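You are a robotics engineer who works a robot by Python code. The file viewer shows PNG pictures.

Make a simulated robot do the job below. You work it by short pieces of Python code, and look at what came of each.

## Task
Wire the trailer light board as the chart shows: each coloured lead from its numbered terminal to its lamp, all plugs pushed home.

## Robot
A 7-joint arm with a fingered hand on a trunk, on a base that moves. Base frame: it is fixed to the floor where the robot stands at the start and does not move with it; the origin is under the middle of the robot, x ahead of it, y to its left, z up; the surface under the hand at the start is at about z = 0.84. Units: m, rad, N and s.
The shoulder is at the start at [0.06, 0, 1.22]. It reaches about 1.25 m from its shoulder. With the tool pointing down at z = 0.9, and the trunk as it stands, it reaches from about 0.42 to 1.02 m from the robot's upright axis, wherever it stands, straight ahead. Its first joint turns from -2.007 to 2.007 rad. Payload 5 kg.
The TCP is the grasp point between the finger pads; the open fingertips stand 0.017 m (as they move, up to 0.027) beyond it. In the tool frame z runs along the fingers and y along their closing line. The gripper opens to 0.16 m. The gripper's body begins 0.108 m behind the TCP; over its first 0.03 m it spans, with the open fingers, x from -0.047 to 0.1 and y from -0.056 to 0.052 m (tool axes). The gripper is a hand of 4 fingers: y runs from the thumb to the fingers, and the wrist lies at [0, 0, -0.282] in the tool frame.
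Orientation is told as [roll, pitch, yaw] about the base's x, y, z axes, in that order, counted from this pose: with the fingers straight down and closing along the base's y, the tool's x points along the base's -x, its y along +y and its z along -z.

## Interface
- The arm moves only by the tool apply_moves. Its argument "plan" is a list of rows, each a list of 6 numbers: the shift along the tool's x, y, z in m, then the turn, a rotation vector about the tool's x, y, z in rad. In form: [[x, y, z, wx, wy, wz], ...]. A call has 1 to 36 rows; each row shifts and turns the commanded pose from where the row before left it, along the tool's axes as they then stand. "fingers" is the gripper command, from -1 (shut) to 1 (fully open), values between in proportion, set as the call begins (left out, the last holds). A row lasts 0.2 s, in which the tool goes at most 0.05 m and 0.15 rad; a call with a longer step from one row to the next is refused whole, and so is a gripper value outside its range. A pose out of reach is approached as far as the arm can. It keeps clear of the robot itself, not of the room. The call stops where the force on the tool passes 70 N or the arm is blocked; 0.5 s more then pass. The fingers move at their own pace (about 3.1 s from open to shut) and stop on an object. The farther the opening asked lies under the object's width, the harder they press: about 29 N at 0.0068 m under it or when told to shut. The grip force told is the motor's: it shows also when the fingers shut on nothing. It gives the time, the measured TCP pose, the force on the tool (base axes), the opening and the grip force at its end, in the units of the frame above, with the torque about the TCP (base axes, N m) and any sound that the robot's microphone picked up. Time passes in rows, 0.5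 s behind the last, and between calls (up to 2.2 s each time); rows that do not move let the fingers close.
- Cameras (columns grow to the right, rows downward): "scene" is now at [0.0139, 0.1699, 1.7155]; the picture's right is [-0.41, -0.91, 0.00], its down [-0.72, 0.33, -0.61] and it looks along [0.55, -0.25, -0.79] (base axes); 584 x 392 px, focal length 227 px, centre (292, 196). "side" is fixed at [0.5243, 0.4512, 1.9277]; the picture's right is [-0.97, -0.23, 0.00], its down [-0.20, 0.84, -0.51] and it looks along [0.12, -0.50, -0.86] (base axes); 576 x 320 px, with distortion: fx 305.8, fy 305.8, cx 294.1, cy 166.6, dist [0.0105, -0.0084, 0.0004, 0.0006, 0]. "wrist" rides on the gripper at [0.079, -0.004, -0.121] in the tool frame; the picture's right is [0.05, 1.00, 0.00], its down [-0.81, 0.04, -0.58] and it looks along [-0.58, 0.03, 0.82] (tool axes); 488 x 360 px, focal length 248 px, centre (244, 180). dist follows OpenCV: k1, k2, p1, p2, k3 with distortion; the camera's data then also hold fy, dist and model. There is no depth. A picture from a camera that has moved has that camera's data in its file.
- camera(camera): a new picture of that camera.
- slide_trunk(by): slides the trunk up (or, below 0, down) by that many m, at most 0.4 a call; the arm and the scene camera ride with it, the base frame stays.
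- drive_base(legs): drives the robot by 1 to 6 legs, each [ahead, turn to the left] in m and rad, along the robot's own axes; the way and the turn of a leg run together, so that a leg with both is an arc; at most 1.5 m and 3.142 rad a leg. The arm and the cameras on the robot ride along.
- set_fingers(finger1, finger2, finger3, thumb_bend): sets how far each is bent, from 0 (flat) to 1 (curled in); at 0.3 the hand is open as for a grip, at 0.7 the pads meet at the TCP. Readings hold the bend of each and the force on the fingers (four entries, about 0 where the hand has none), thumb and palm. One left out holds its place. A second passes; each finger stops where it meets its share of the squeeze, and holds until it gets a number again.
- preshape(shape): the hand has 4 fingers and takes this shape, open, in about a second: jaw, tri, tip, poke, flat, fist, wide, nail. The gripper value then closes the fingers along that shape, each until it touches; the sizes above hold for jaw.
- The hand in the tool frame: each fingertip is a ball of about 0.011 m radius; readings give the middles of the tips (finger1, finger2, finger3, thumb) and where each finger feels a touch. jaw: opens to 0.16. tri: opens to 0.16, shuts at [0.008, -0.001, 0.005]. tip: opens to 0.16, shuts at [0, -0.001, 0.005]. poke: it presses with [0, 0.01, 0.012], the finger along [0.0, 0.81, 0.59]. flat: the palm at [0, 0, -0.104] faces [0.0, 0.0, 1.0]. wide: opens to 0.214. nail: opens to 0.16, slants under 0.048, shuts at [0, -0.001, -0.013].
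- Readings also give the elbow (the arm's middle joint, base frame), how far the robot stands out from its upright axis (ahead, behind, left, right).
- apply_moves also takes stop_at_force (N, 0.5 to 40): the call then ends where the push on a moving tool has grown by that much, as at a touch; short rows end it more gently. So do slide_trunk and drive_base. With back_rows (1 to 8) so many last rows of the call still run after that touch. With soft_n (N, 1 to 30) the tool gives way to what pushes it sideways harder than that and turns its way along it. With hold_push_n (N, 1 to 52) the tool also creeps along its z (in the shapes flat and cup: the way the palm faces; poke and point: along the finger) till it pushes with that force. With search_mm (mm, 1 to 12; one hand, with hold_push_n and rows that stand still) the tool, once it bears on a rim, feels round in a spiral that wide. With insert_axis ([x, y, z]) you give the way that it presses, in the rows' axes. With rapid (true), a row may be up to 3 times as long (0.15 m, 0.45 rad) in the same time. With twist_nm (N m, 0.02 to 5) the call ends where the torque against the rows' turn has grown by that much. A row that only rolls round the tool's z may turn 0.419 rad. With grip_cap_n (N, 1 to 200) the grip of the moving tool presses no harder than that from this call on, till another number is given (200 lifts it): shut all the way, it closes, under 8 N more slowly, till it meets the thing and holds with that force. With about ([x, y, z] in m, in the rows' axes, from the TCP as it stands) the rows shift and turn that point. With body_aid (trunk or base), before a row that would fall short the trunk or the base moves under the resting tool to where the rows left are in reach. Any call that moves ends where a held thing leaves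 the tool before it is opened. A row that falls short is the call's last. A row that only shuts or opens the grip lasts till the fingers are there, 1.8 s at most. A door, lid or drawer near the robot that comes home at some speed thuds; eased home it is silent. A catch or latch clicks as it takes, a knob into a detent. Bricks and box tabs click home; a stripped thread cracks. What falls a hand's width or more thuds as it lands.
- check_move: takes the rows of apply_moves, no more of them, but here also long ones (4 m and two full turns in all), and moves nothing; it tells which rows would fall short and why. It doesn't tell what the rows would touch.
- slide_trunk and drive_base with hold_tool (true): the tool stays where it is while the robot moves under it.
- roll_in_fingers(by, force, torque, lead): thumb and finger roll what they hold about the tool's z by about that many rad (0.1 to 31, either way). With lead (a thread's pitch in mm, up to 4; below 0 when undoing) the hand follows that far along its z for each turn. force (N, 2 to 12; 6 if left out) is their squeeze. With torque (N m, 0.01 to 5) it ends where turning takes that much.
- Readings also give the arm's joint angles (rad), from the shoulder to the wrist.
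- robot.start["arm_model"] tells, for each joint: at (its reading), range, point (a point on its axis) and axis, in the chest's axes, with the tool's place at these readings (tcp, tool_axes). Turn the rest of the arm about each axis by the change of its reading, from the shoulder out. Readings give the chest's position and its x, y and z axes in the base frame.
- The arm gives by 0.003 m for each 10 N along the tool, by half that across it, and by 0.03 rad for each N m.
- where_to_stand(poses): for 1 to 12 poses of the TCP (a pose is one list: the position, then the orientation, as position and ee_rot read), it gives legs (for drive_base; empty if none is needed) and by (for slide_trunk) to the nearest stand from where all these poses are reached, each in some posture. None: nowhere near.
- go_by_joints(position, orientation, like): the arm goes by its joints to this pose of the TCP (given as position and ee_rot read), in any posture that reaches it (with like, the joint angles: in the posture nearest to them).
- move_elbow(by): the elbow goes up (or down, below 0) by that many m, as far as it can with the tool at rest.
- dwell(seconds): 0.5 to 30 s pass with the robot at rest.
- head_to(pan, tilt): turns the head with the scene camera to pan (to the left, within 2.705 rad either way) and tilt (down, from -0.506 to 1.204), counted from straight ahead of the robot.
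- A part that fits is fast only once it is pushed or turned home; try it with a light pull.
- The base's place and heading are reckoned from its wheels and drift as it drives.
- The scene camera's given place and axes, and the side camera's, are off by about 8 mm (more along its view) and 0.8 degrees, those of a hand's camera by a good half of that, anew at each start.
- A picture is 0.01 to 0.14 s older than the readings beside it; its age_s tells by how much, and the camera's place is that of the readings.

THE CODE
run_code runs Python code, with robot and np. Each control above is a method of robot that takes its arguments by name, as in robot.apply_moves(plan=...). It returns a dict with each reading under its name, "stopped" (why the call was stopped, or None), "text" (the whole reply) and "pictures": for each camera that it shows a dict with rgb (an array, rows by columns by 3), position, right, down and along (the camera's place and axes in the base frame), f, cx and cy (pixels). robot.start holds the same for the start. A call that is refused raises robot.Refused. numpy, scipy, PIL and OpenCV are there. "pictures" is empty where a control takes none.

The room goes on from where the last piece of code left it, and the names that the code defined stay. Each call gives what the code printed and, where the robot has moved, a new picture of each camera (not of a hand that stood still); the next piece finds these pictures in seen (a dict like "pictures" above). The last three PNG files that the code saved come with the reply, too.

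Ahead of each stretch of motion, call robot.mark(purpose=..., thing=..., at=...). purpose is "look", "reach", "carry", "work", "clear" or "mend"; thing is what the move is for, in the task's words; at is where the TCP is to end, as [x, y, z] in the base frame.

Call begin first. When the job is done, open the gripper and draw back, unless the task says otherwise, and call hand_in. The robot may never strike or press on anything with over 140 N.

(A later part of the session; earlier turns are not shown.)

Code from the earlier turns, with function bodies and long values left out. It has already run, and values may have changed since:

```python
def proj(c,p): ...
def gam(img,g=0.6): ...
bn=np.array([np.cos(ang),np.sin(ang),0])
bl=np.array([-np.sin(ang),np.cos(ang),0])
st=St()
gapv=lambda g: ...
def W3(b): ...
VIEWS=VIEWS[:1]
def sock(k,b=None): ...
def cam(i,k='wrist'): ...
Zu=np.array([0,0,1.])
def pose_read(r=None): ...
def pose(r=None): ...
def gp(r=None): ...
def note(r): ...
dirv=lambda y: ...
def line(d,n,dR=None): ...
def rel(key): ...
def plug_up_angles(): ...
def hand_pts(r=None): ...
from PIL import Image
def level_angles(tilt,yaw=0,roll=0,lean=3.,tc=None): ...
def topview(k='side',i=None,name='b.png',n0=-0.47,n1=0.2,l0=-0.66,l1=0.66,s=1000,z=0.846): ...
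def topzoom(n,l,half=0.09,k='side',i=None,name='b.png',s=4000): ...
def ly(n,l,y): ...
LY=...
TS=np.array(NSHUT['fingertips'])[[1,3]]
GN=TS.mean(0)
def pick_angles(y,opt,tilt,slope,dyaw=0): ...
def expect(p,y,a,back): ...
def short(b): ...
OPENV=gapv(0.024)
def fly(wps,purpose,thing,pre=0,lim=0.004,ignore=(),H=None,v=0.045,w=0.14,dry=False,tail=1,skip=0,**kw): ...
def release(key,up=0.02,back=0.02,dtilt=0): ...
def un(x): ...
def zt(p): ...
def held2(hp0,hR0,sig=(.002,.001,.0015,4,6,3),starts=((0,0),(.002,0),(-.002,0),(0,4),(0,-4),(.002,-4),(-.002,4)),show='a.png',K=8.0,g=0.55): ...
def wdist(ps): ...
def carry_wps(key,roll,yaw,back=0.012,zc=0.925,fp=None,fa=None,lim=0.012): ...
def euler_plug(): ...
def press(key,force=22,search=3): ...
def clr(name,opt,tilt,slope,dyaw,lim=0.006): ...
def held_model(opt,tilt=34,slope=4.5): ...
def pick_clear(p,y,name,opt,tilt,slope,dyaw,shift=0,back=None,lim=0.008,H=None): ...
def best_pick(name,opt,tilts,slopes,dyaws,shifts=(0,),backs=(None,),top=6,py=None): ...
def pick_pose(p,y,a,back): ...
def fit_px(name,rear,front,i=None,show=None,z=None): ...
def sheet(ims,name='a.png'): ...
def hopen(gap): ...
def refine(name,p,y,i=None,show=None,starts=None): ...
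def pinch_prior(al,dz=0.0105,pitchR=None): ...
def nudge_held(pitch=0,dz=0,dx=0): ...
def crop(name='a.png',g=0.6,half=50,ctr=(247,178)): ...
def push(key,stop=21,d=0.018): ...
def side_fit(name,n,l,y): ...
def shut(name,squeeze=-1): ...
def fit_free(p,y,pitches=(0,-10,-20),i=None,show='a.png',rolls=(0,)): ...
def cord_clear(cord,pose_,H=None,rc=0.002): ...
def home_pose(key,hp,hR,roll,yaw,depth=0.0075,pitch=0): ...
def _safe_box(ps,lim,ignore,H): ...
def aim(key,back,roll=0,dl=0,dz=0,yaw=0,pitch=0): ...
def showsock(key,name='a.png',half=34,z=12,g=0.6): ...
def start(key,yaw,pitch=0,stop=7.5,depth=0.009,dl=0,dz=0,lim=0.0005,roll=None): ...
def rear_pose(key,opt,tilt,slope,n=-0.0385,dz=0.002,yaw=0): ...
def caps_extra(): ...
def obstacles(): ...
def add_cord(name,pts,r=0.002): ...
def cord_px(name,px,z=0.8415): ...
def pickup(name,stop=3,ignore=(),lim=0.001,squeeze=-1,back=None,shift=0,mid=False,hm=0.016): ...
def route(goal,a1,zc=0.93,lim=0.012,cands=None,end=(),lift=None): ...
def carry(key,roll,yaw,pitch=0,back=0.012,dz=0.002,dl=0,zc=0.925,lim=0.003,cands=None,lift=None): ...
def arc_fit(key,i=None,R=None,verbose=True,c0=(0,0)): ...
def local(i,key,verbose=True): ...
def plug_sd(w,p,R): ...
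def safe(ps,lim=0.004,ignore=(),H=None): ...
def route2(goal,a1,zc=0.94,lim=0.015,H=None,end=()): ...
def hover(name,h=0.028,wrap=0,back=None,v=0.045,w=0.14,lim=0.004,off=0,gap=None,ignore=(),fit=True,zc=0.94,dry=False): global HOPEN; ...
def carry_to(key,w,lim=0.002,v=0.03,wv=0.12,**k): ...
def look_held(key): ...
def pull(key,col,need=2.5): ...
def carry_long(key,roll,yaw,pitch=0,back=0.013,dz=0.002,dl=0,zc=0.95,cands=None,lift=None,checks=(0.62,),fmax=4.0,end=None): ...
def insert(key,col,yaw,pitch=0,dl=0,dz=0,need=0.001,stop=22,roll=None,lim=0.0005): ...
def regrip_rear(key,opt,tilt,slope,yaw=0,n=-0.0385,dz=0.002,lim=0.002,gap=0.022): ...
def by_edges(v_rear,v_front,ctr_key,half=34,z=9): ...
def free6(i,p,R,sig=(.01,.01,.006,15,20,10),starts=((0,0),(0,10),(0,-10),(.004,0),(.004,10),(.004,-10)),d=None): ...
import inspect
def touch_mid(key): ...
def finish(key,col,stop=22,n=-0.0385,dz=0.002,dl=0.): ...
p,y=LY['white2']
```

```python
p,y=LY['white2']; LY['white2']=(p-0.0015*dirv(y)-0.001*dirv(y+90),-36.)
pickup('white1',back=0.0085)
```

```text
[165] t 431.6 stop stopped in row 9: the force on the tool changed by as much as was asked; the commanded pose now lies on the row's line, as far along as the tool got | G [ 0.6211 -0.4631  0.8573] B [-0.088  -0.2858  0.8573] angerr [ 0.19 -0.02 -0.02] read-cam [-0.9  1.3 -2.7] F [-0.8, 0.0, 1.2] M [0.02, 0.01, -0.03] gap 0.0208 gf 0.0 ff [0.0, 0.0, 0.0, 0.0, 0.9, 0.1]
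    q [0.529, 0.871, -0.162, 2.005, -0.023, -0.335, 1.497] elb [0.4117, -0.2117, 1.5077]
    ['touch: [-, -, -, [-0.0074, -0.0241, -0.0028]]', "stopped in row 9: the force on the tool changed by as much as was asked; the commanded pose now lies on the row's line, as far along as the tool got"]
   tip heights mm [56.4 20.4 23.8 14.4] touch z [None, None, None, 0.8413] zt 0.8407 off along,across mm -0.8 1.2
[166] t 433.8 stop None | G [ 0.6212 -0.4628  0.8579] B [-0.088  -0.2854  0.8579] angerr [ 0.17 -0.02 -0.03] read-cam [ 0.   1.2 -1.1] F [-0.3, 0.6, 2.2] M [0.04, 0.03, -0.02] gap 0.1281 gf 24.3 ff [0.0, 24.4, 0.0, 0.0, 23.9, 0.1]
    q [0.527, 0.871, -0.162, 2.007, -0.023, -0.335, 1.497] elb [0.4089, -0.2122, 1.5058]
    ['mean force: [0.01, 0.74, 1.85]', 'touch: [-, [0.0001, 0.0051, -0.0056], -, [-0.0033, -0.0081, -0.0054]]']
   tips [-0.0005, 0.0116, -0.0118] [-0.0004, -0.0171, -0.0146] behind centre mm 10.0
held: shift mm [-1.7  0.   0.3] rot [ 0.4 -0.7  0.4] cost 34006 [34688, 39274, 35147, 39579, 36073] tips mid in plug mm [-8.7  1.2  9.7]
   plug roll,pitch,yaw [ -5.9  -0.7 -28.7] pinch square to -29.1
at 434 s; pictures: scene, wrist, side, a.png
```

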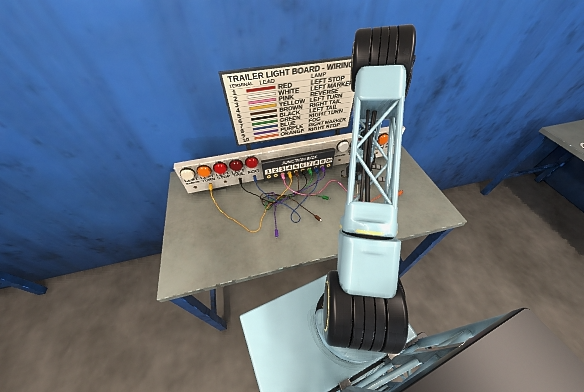

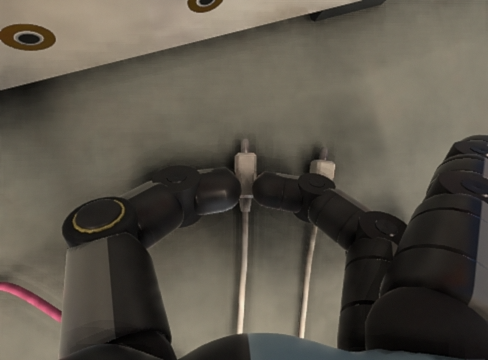

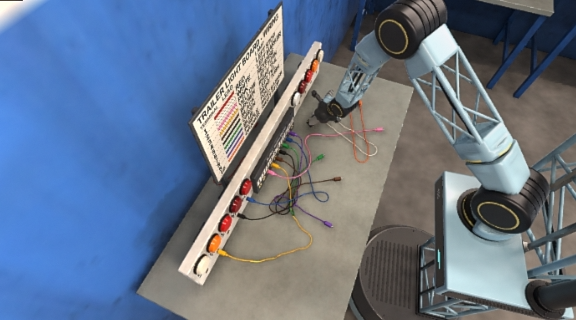

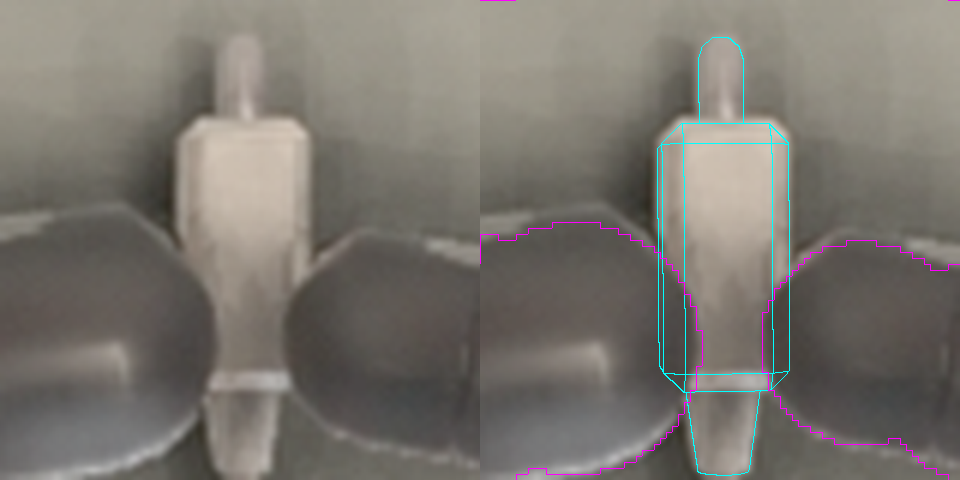

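```python
carry_long(2,-16,-4.5,zc=0.955,lift=Zu*0.04-bn*0.005,checks=(0.45,0.7)); topview()
```

```text
via (0.5, 0.5, 0) wrist dist 0.501 {}
   rows to 6 of 15 force [-0.8, -0.3, 0.4] grip 23.2
   rows to 10 of 15 force [0.0, -0.2, -0.2] grip 23.4
   rows to 15 of 15 force [-0.4, -0.2, 0.2] grip 23.5
[167] t 438.6 stop None | G [ 0.7435 -0.0731  0.8946] B [-0.034   0.1194  0.8946] angerr [-0.15  0.07  0.19] read-cam [-0.5  0.3 -0.7] F [-0.4, -0.2, 0.2] M [0.0, -0.03, 0.03] gap 0.1284 gf 23.5 ff [0.0, 23.8, 0.1, 0.0, 22.3, 0.1]
    q [-0.635, 0.892, -0.637, 2.124, 0.639, -0.161, 1.401] elb [0.4061, 0.2232, 1.5046]
    ['mean force: [0.64, -0.18, -0.3]', 'touch: [-, [-0.0008, 0.0054, -0.0061], -, [-0.0017, -0.0075, -0.0046]]']
   arc: too few points 1
   socket offset from 0 neighbours [0. 0.]
held: shift mm [-1.8  0.   0.1] rot [-1.5 -0.3 -0.6] cost 20184 [21854, 21809, 21772] tips mid in plug mm [-6.9  1.1  9.6]
pin tip from 2: n -13.7 l 0.1 z 0.5 mm; roll,pitch,yaw [-17.6  -0.4  -4.8]
at 439 s; pictures: scene, wrist, side, a.png, b.png
```

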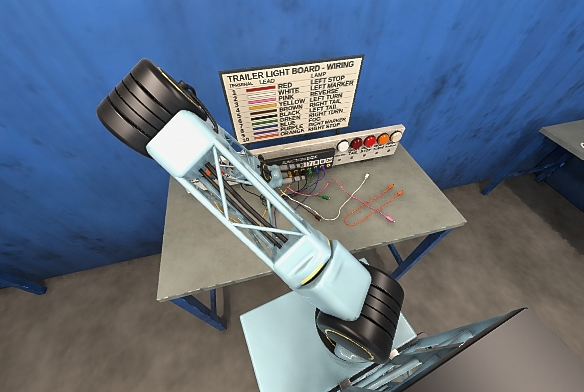

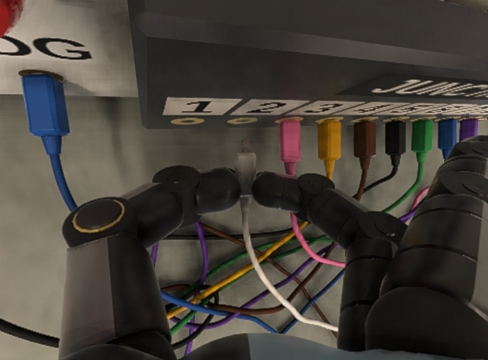

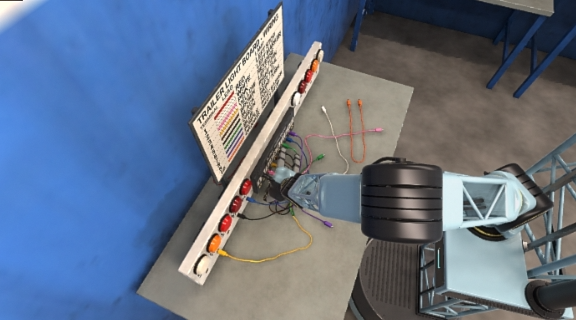

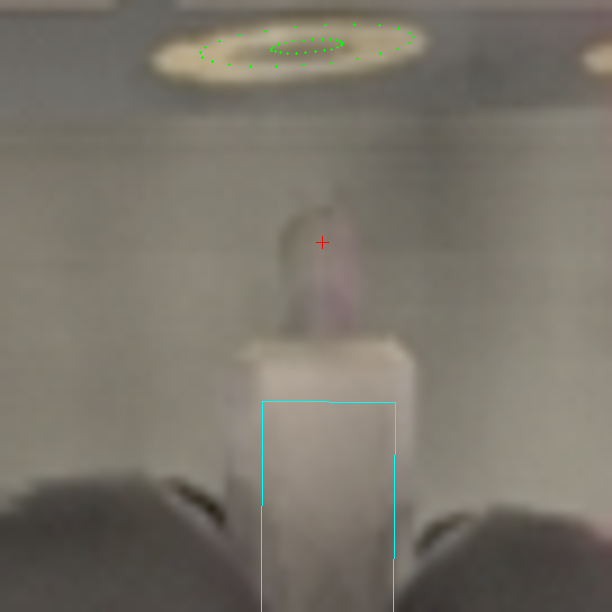

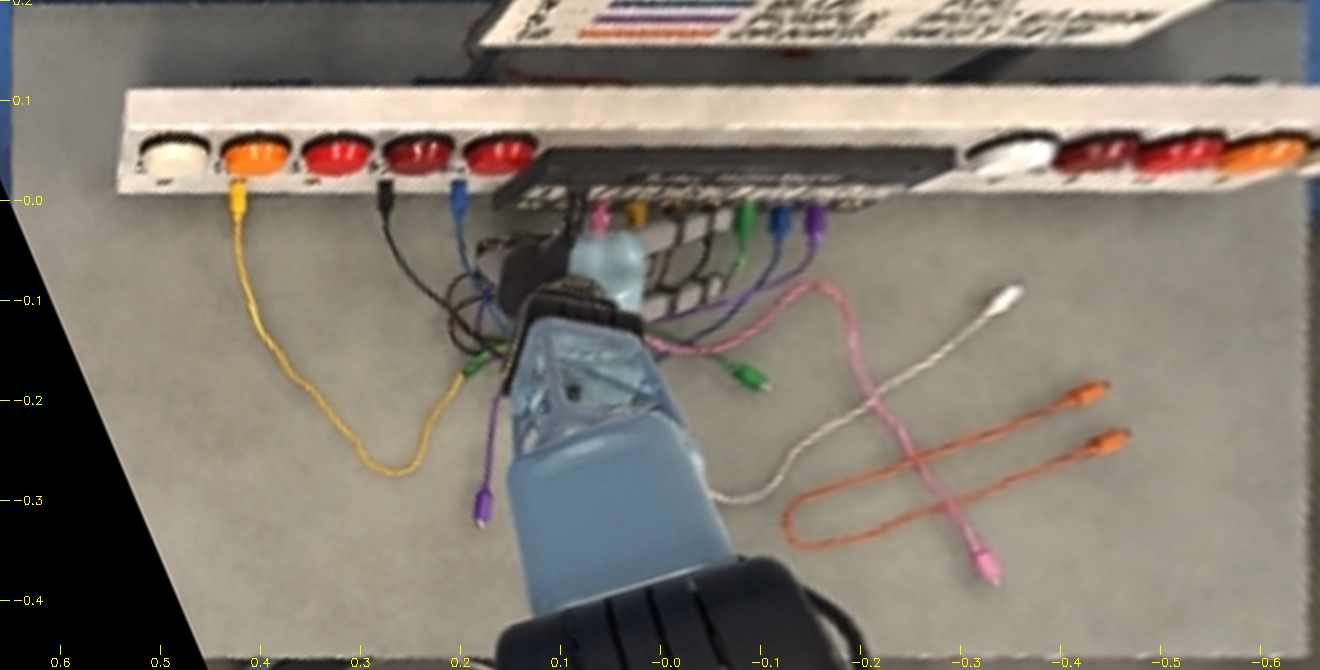

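```python
nudge_held(dx=0.0021); st.soff=bl*0.0008; rel(2)
start(2,-4.5,roll=-17,dz=0.0003)
```

```text
pin tip from 2: n -11.6 l -0.9 z 0.5 mm; roll,pitch,yaw [-17.6  -0.4  -4.8]
[168] t 441.1 stop stopped in row 10: the force on the tool changed by as much as was asked; the commanded pose now lies on the row's line, as far along as the tool got | G [ 0.7594 -0.0762  0.8948] B [-0.0178  0.1191  0.8948] angerr [ 0.07 -0.03 -0.28] read-cam [-0.4  0.6  0.1] F [-2.3, 0.5, -0.6] M [0.02, 0.02, 0.0] gap 0.1285 gf 22.8 ff [0.1, 23.5, 0.0, 0.0, 22.9, 0.1]
    q [-0.614, 0.897, -0.635, 2.087, 0.635, -0.129, 1.391] elb [0.4118, 0.2148, 1.502]
    ['touch: [-, [-0.0008, 0.0049, -0.0047], -, [0.0007, -0.0082, -0.0042]]', "stopped in row 10: the force on the tool changed by as much as was asked; the commanded pose now lies on the row's line, as far along as the tool got"]
   arc: too few points 0
   socket offset from 0 neighbours [0. 0.]
pin tip from 2: n 4.3 l 0.1 z 0.2 mm; roll,pitch,yaw [-16.9  -0.   -4.8]
at 441 s; pictures: scene, wrist, side, a.png
```

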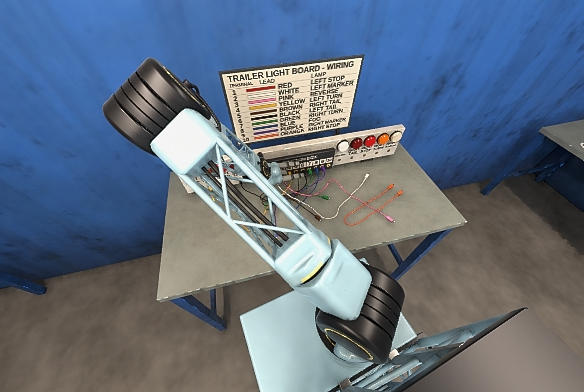

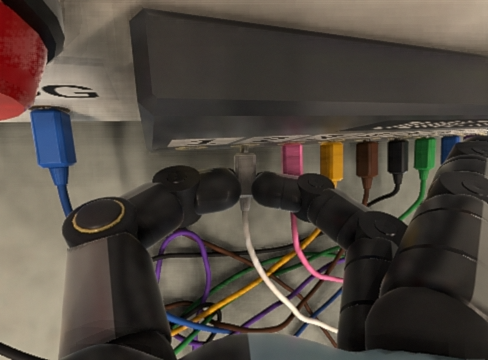

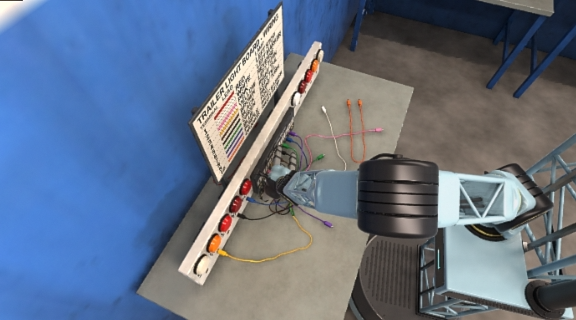

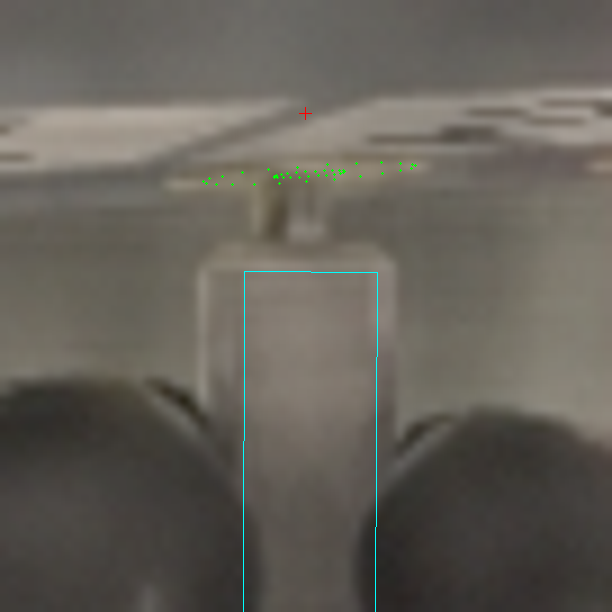

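```python
st.soff=bl*0.0005
regrip_rear(2,'B',40,24,yaw=-1.5,dz=0.004,lim=0.001,n=-0.038)
```

```text
[169] t 444.1 stop None | G [ 0.718  -0.0676  0.8998] B [-0.0601  0.1205  0.8998] angerr [0.03 0.47 0.09] read-cam [-1.6  0.6 -0.2] F [0.1, 0.8, 0.3] M [-0.01, 0.01, -0.01] gap 0.0225 gf 0.2 ff [0.1, 0.1, 0.0, 0.0, 0.0, 0.1]
    q [-0.702, 0.97, -0.668, 2.155, 0.639, -0.33, 1.382] elb [0.4035, 0.2604, 1.4704]
   arc: too few points 7
   socket offset from 0 neighbours [0. 0.]
   tips [[-38.8, -20.3, 16.2], [-37.6, 21.7, -3.7]]
at 444 s; pictures: scene, wrist, side, a.png
```

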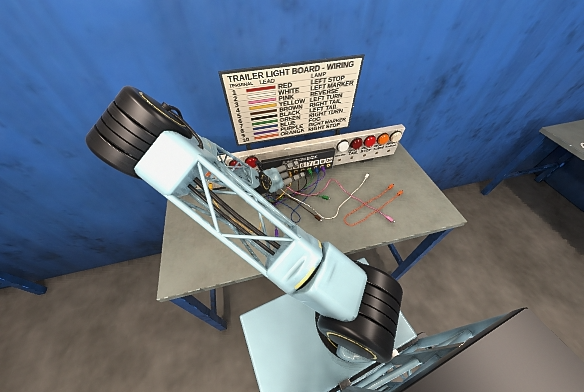

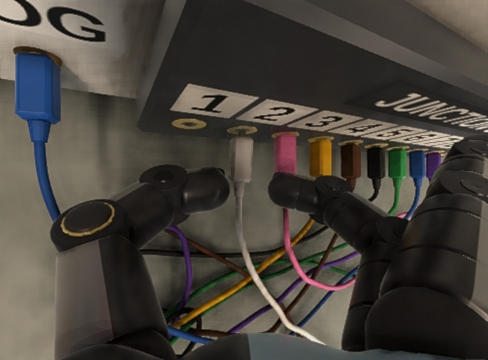

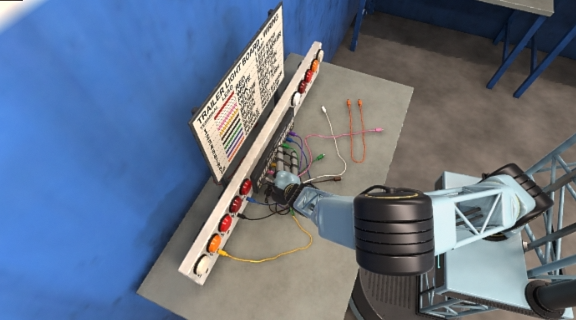

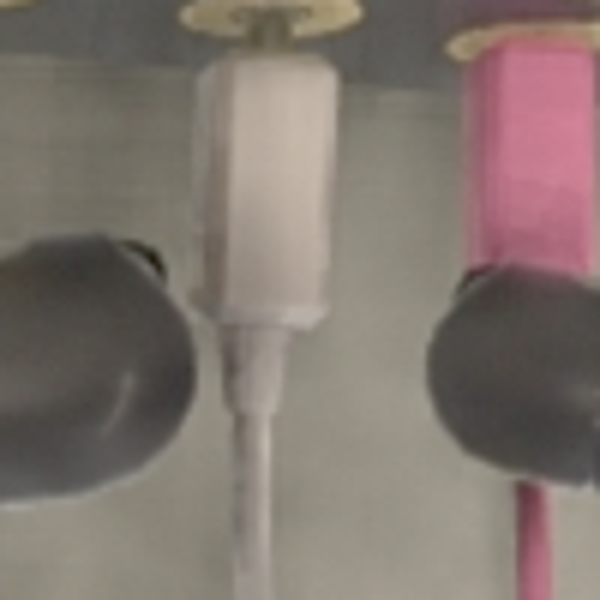

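```python
st.soff=bl*0.0005; finish(2,'white',n=-0.038,dz=0.0015)
```

```text
trim mm [ 0.1  0.8 -4.3]
   squeeze 20.4 [0.09, 0.74, 0.06, 0.59]
[170] t 446.3 stop None | G [ 0.7177 -0.0656  0.8952] B [-0.0608  0.1224  0.8952] angerr [0.15 0.45 0.  ] read-cam [ 0.5  0.5 -0.8] F [-2.3, -0.7, 0.3] M [0.03, -0.07, -0.05] gap 0.1317 gf 16.7 ff [0.1, 17.3, 0.0, 0.0, 16.7, 0.1]
    q [-0.702, 0.979, -0.663, 2.152, 0.644, -0.333, 1.386] elb [0.4073, 0.2594, 1.4676]
    ['mean force: [-2.07, -0.45, 0.41]', 'touch: [-, [0.0062, 0.0045, -0.0037], -, [0.0015, -0.0089, -0.004]]']
   pinch at [-29.9   0.8  -3.9] centring [-0.7  2.4]
[171] t 448.5 stop stopped in row 8: the force on the tool changed by as much as was asked; the commanded pose now lies on the row's line, as far along as the tool got | G [ 0.7252 -0.0688  0.8971] B [-0.0529  0.1205  0.8971] angerr [-0.16  0.72  0.41] read-cam [-1.9  1.2 -0.2] F [-6.1, 1.6, 0.1] M [0.02, -0.04, 0.09] gap 0.1316 gf 20.3 ff [0.0, 20.6, 0.0, 0.0, 20.1, 0.0]
    q [-0.691, 0.977, -0.663, 2.14, 0.637, -0.326, 1.374] elb [0.4088, 0.2557, 1.4696]
    ['touch: [-, [0.0035, 0.0047, -0.0059], -, [0.0037, -0.0078, -0.005]]', 'heard: snap', "stopped in row 8: the force on the tool changed by as much as was asked; the commanded pose now lies on the row's line, as far along as the tool got"]
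   moved n,l,z mm [ 7.9 -1.9  2. ] SNAP
[172] t 449.3 stop None | G [ 0.7222 -0.0673  0.897 ] B [-0.056   0.1215  0.897 ] angerr [-0.33  0.02 -0.01] read-cam [-0.6  0.8 -0.7] F [5.5, -0.8, 2.2] M [0.01, 0.0, -0.04] gap 0.1316 gf 16.1 ff [0.1, 16.1, 0.0, 0.1, 15.0, 0.1]
    q [-0.702, 0.984, -0.667, 2.143, 0.653, -0.335, 1.379] elb [0.4084, 0.2617, 1.4658]
    ['mean force: [4.87, -1.38, 1.31]', 'touch: [-, [0.0043, 0.0051, -0.0035], -, [0.0022, -0.0092, -0.0045]]']
   pull N 5.6 hand came back mm 3.1
at 449 s; pictures: scene, wrist, side, a.png
```

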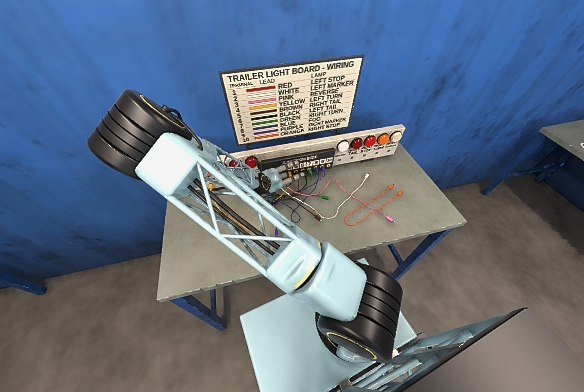

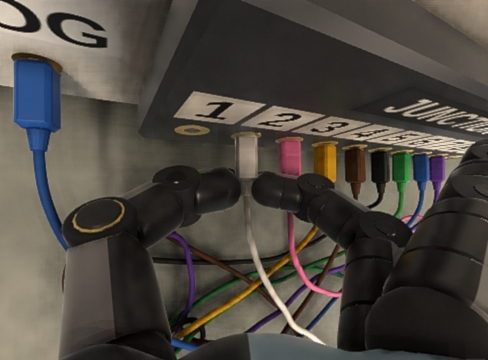

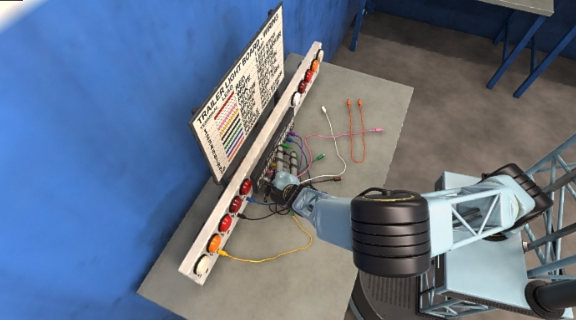

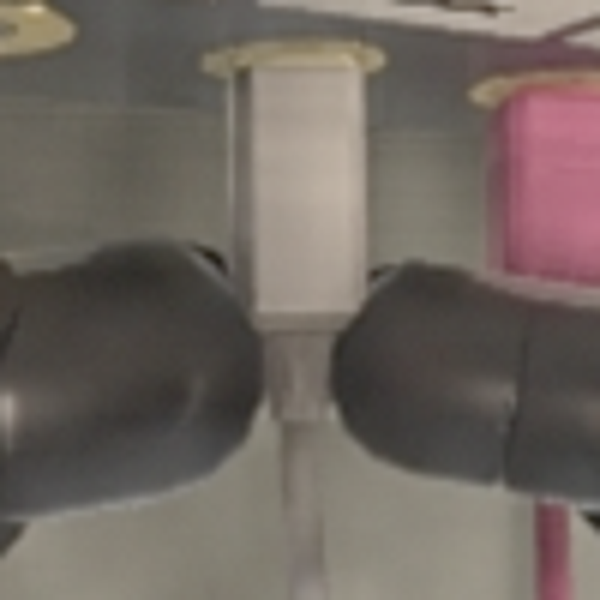

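```python
topzoom(-0.19,-0.2,half=0.18,s=2200)
Image.fromarray(cam(st.i,'scene')['rgb']).crop((270,140,430,260)).resize((1120,840),Image.BICUBIC).save('c.png')
```

```text
at 449 s; pictures: b.png, c.png
```

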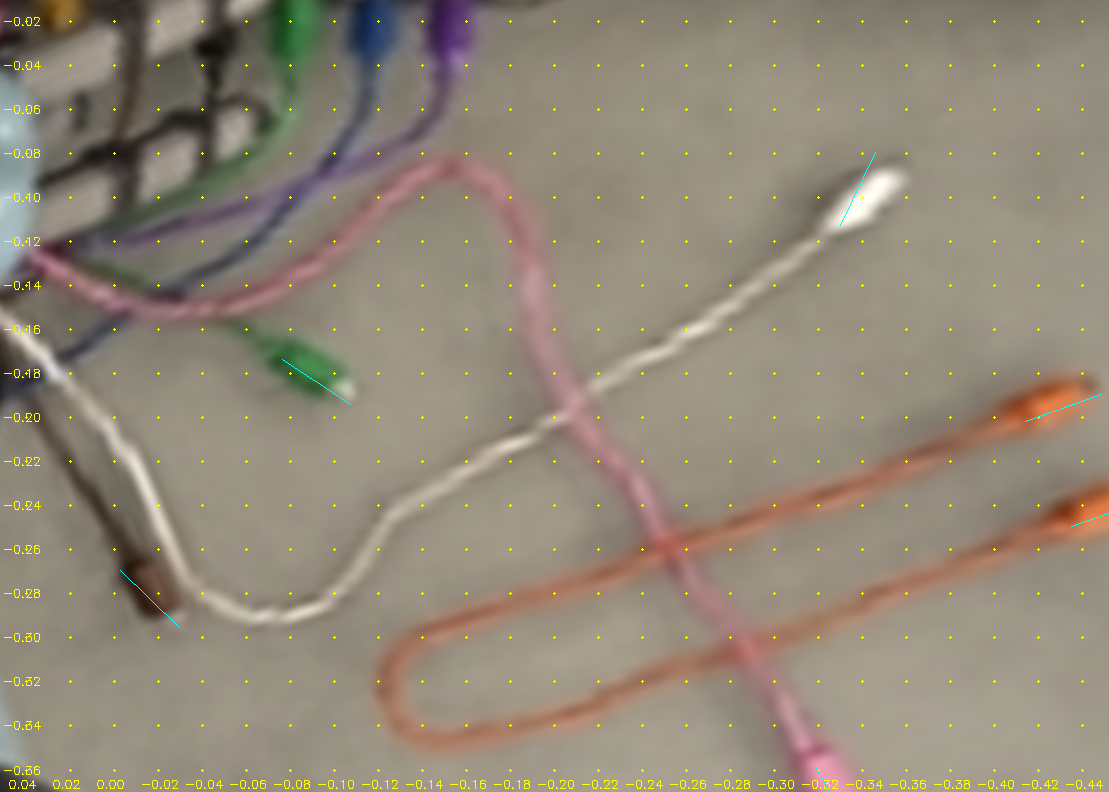

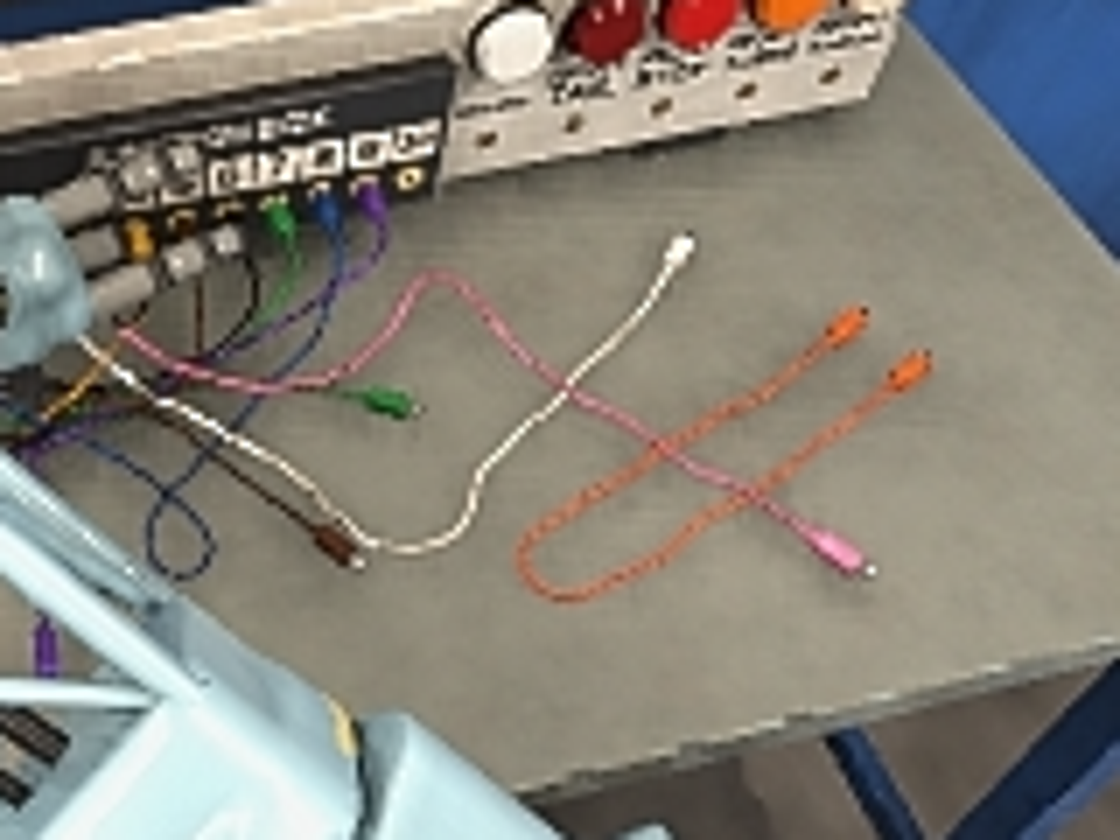

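```python
def views_of(P,i0=0,dmax=0.4,top=6):
    out=[]
    for i in range(i0,len(VIEWS)):
        try: c=cam(i)
        except Exception: continue
        d=P-np.array(c['position']); z=d@np.array(c['along'])
        if z<0.05 or np.linalg.norm(d)>dmax: continue
        u,v=proj(c,P)
        if 15<u<473 and 15<v<330: out.append((round(float(np.linalg.norm(d)),3),i,int(u),int(v)))
    return sorted(out)[:top]
P=W3([-0.245,-0.255,0.846]); vs=views_of(P,120,top=12); print(vs)
ims=[Image.fromarray(gam(cam(i)['rgb'],0.7)).crop((u-70,v-70,u+70,v+70)).resize((420,420),Image.BICUBIC) for _,i,u,v in vs[:6]]
S_=Image.new('RGB',(1260,840))
for j,m in enumerate(ims): S_.paste(m,(420*(j%3),420*(j//3)))
S_.save('a.png')
```

```text
[]
at 449 s; pictures: a.png
```

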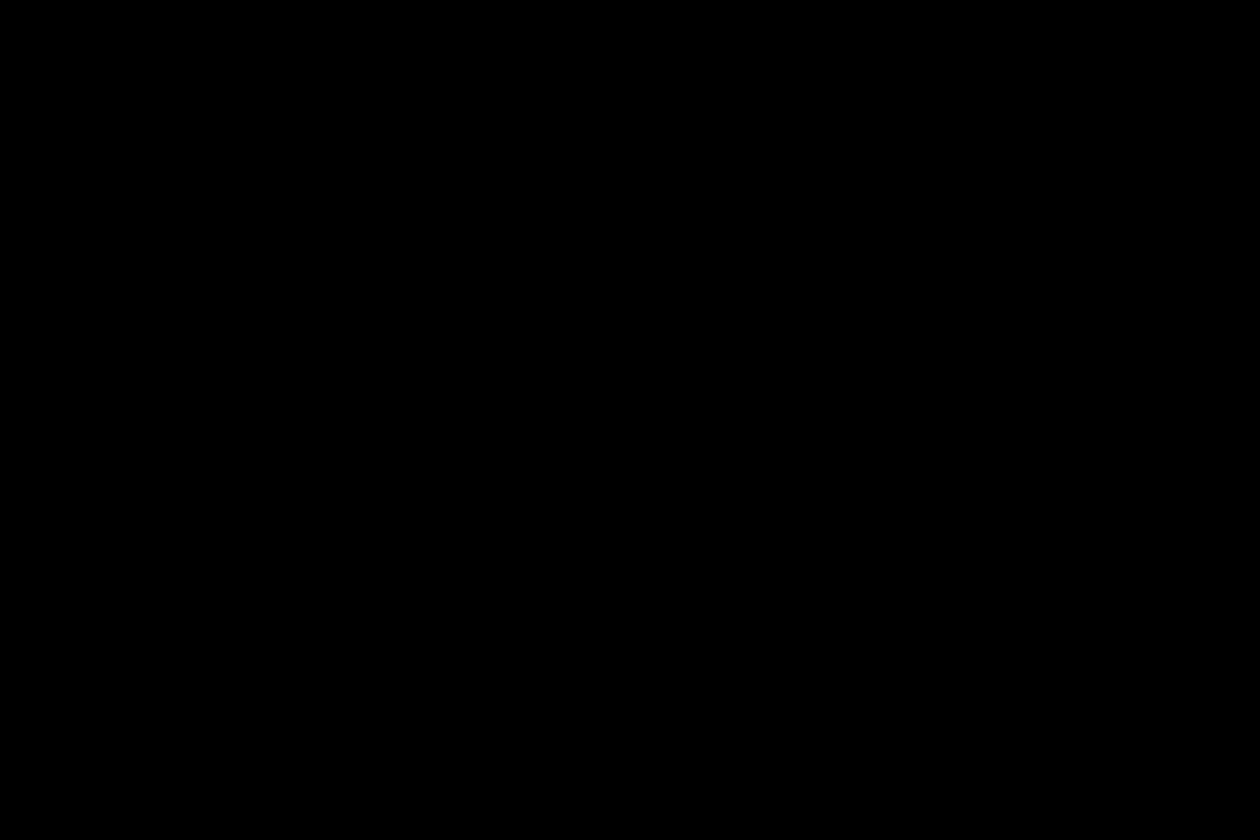

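```python
vs=views_of(P,0,dmax=0.7,top=12); print(vs)
S_=Image.new('RGB',(1260,840))
for j,(_,i,u,v) in enumerate(vs[:6]): S_.paste(Image.fromarray(gam(cam(i)['rgb'],0.7)).crop((u-50,v-50,u+50,v+50)).resize((420,420),Image.BICUBIC),(420*(j%3),420*(j//3)))
S_.save('a.png')
# average several side and scene pictures to cut the grain
acc={}
for k in ('side','scene'):
    acc[k]=np.mean([robot.camera(camera=k)['pictures'][k]['rgb'].astype(float) for _ in range(6)],0)
Q=W3([-0.195,-0.208,0.846]); S_=Image.new('RGB',(1280,640))
for j,k in enumerate(('side','scene')):
    u,v=proj(cam(st.i,k),Q).astype(int); S_.paste(Image.fromarray(acc[k].astype(np.uint8)).crop((u-16,v-16,u+16,v+16)).resize((640,640),Image.LANCZOS),(640*j,0))
S_.save('b.png')
```

```text
[(0.392, 111, 239, 234), (0.392, 112, 239, 232), (0.393, 76, 416, 207), (0.393, 77, 416, 207), (0.393, 110, 238, 227), (0.398, 109, 249, 216), (0.4, 75, 396, 187), (0.487, 158, 443, 316), (0.49, 159, 445, 319), (0.49, 161, 448, 327), (0.49, 162, 447, 324), (0.49, 163, 424, 297)]
at 449 s; pictures: a.png, b.png
```

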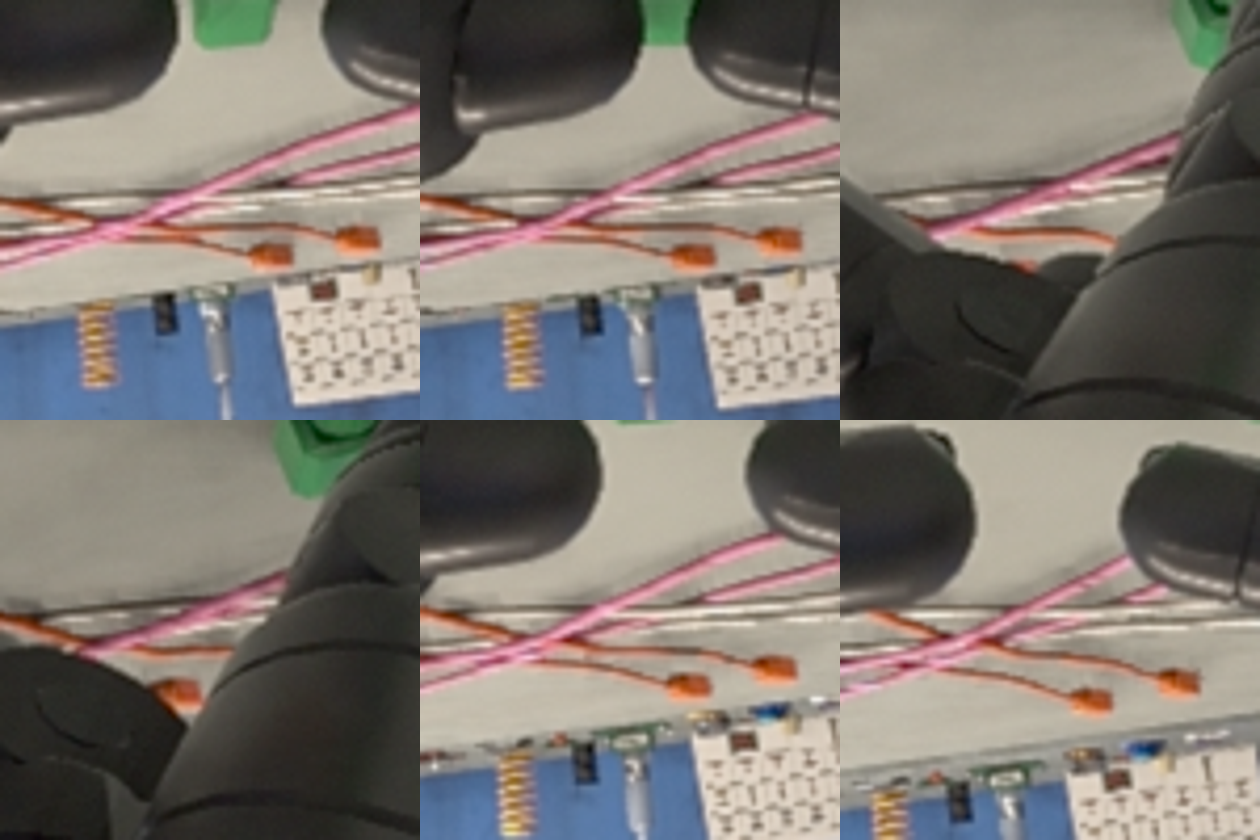

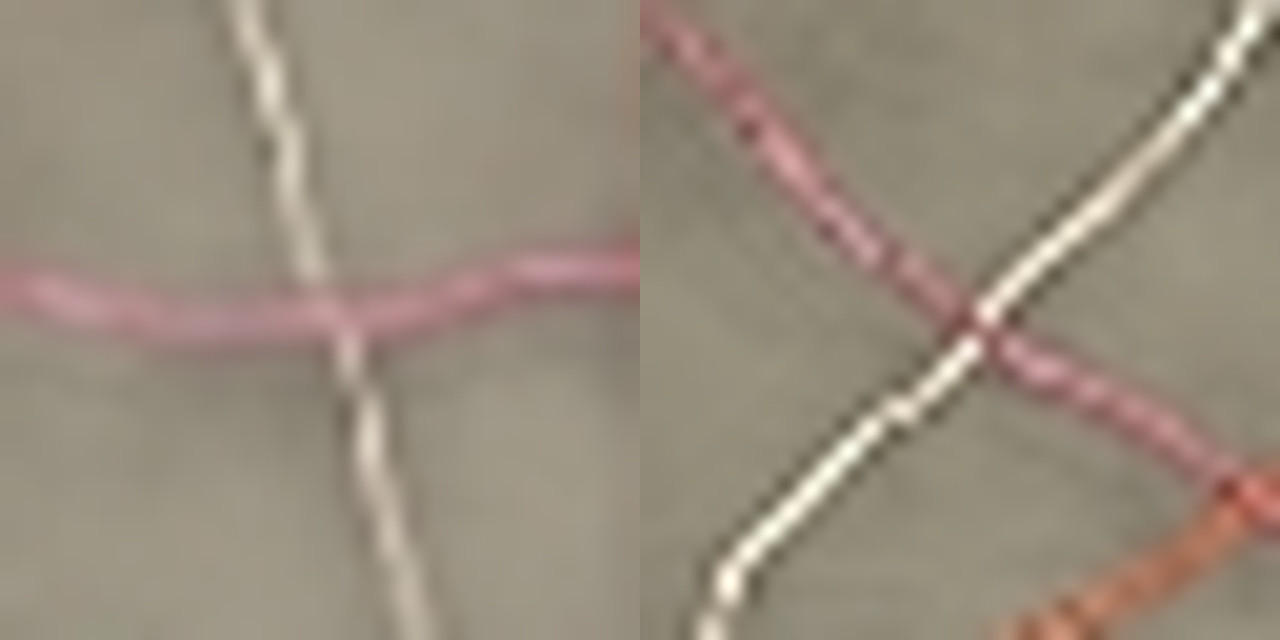

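```python
for k in ('side','scene'):
    acc[k]=np.mean([robot.camera(camera=k)['pictures'][k]['rgb'].astype(float) for _ in range(10)],0)
Q=W3([-0.28,-0.268,0.846]); S_=Image.new('RGB',(1400,700))
for j,k in enumerate(('side','scene')):
    u,v=proj(cam(st.i,k),Q).astype(int); S_.paste(Image.fromarray(acc[k].astype(np.uint8)).crop((u-17,v-17,u+18,v+18)).resize((700,700),Image.LANCZOS),(700*j,0))
S_.save('b.png')
S_=Image.new('RGB',(1400,900))
for j,i in enumerate((152,153,154,155)):
    S_.paste(Image.fromarray(gam(cam(i)['rgb'],0.7)).resize((610,450),Image.BICUBIC),(700*(j%2),450*(j//2)))
S_.save('a.png')
Image.fromarray(gam(cam(110)['rgb'],0.8)).crop((180,205,300,255)).resize((1440,600),Image.LANCZOS).save('c.png')
```

```text
at 449 s; pictures: b.png, a.png, c.png
```

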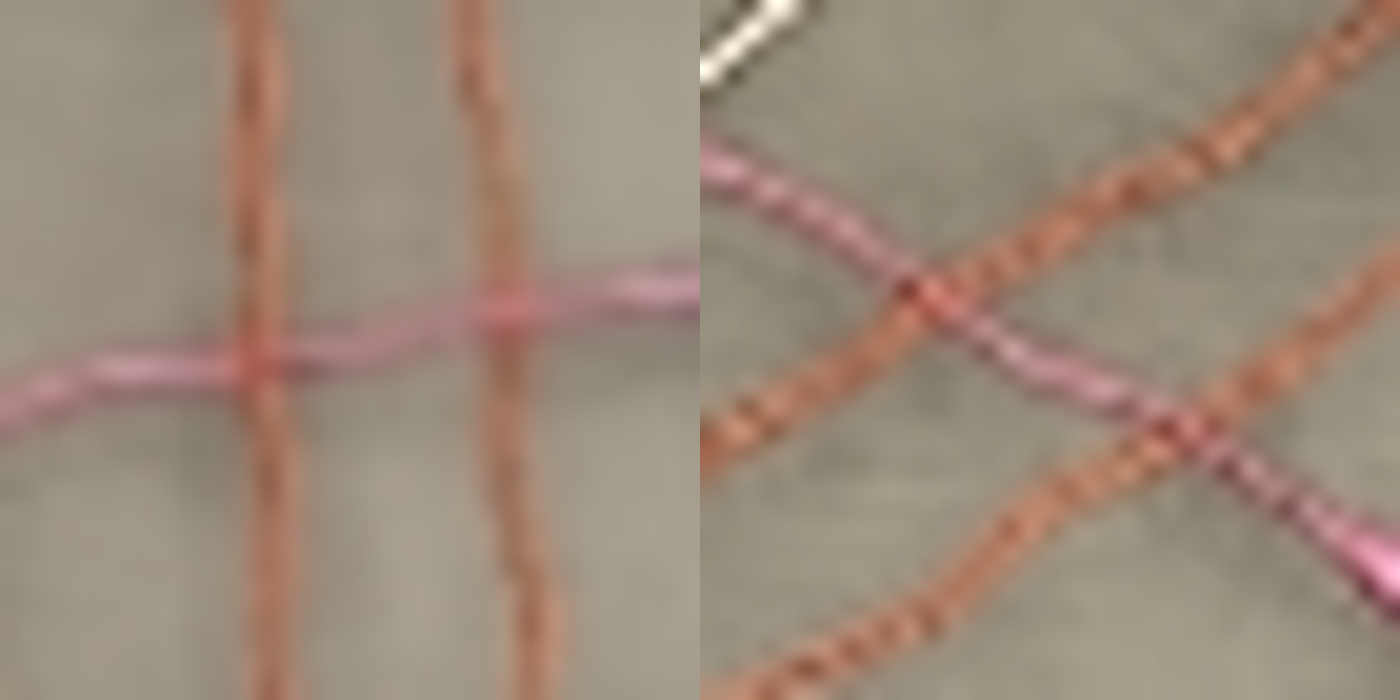

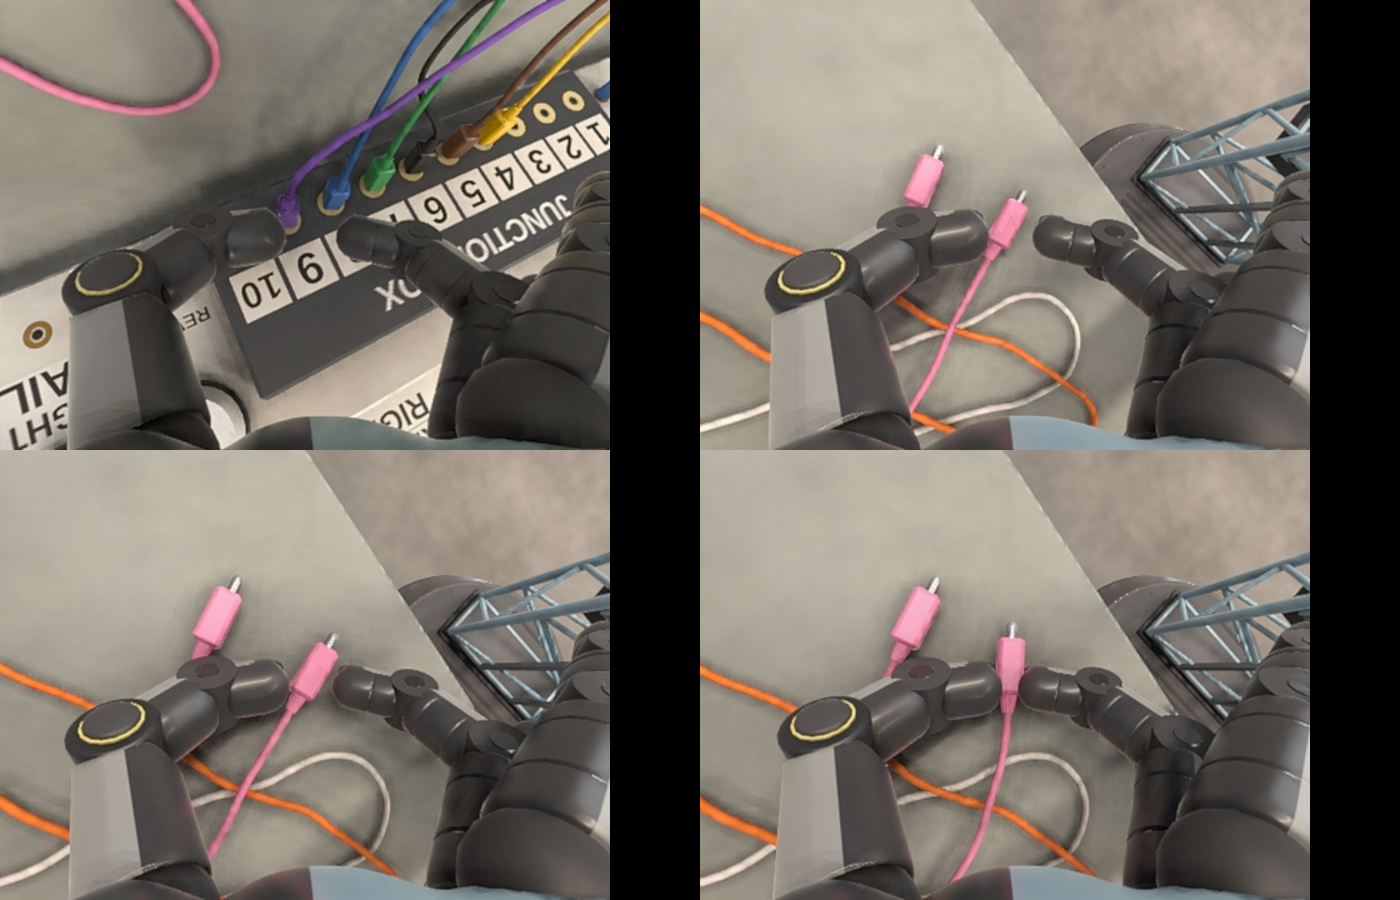

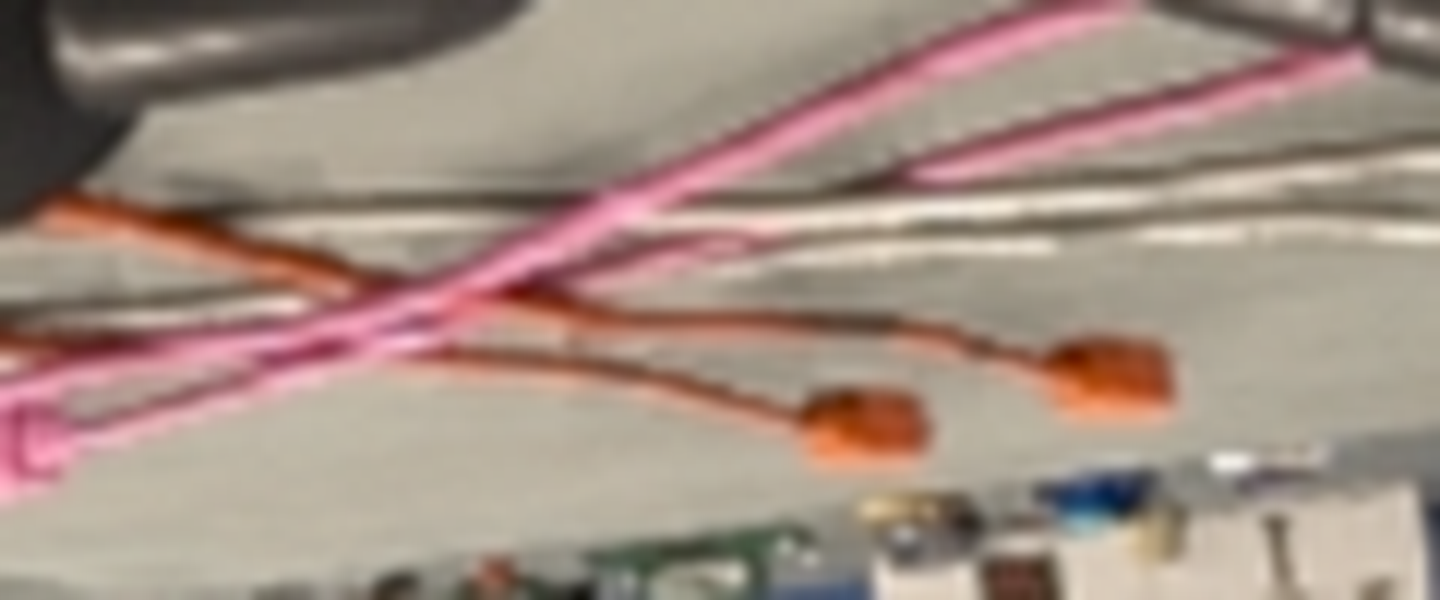

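```python
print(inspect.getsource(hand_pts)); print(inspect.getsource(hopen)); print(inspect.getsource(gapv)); print(TS,GN,OPENV)
for j,r in enumerate(st.log):
    t=r['touch']
    for k in (1,3):
        if t[k] is not None:
            d=np.array(t[k])-np.array(r['fingertips'][k])
            if np.linalg.norm(d)>0.0122: print(j,k,(d*1e3).round(1),round(np.linalg.norm(d)*1e3,1),'tip',r['fingertips'][k],r['finger forces'][k if k==1 else 4])
```

```text
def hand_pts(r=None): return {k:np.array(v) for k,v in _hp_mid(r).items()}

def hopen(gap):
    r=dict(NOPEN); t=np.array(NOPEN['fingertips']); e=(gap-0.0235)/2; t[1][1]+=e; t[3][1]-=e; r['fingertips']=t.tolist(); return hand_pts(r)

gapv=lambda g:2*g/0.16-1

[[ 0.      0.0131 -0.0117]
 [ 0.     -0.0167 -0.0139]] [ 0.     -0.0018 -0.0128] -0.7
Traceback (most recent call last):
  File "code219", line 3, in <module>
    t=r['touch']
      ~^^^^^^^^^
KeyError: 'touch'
at 449 s; pictures: none, as the robot has not moved
```

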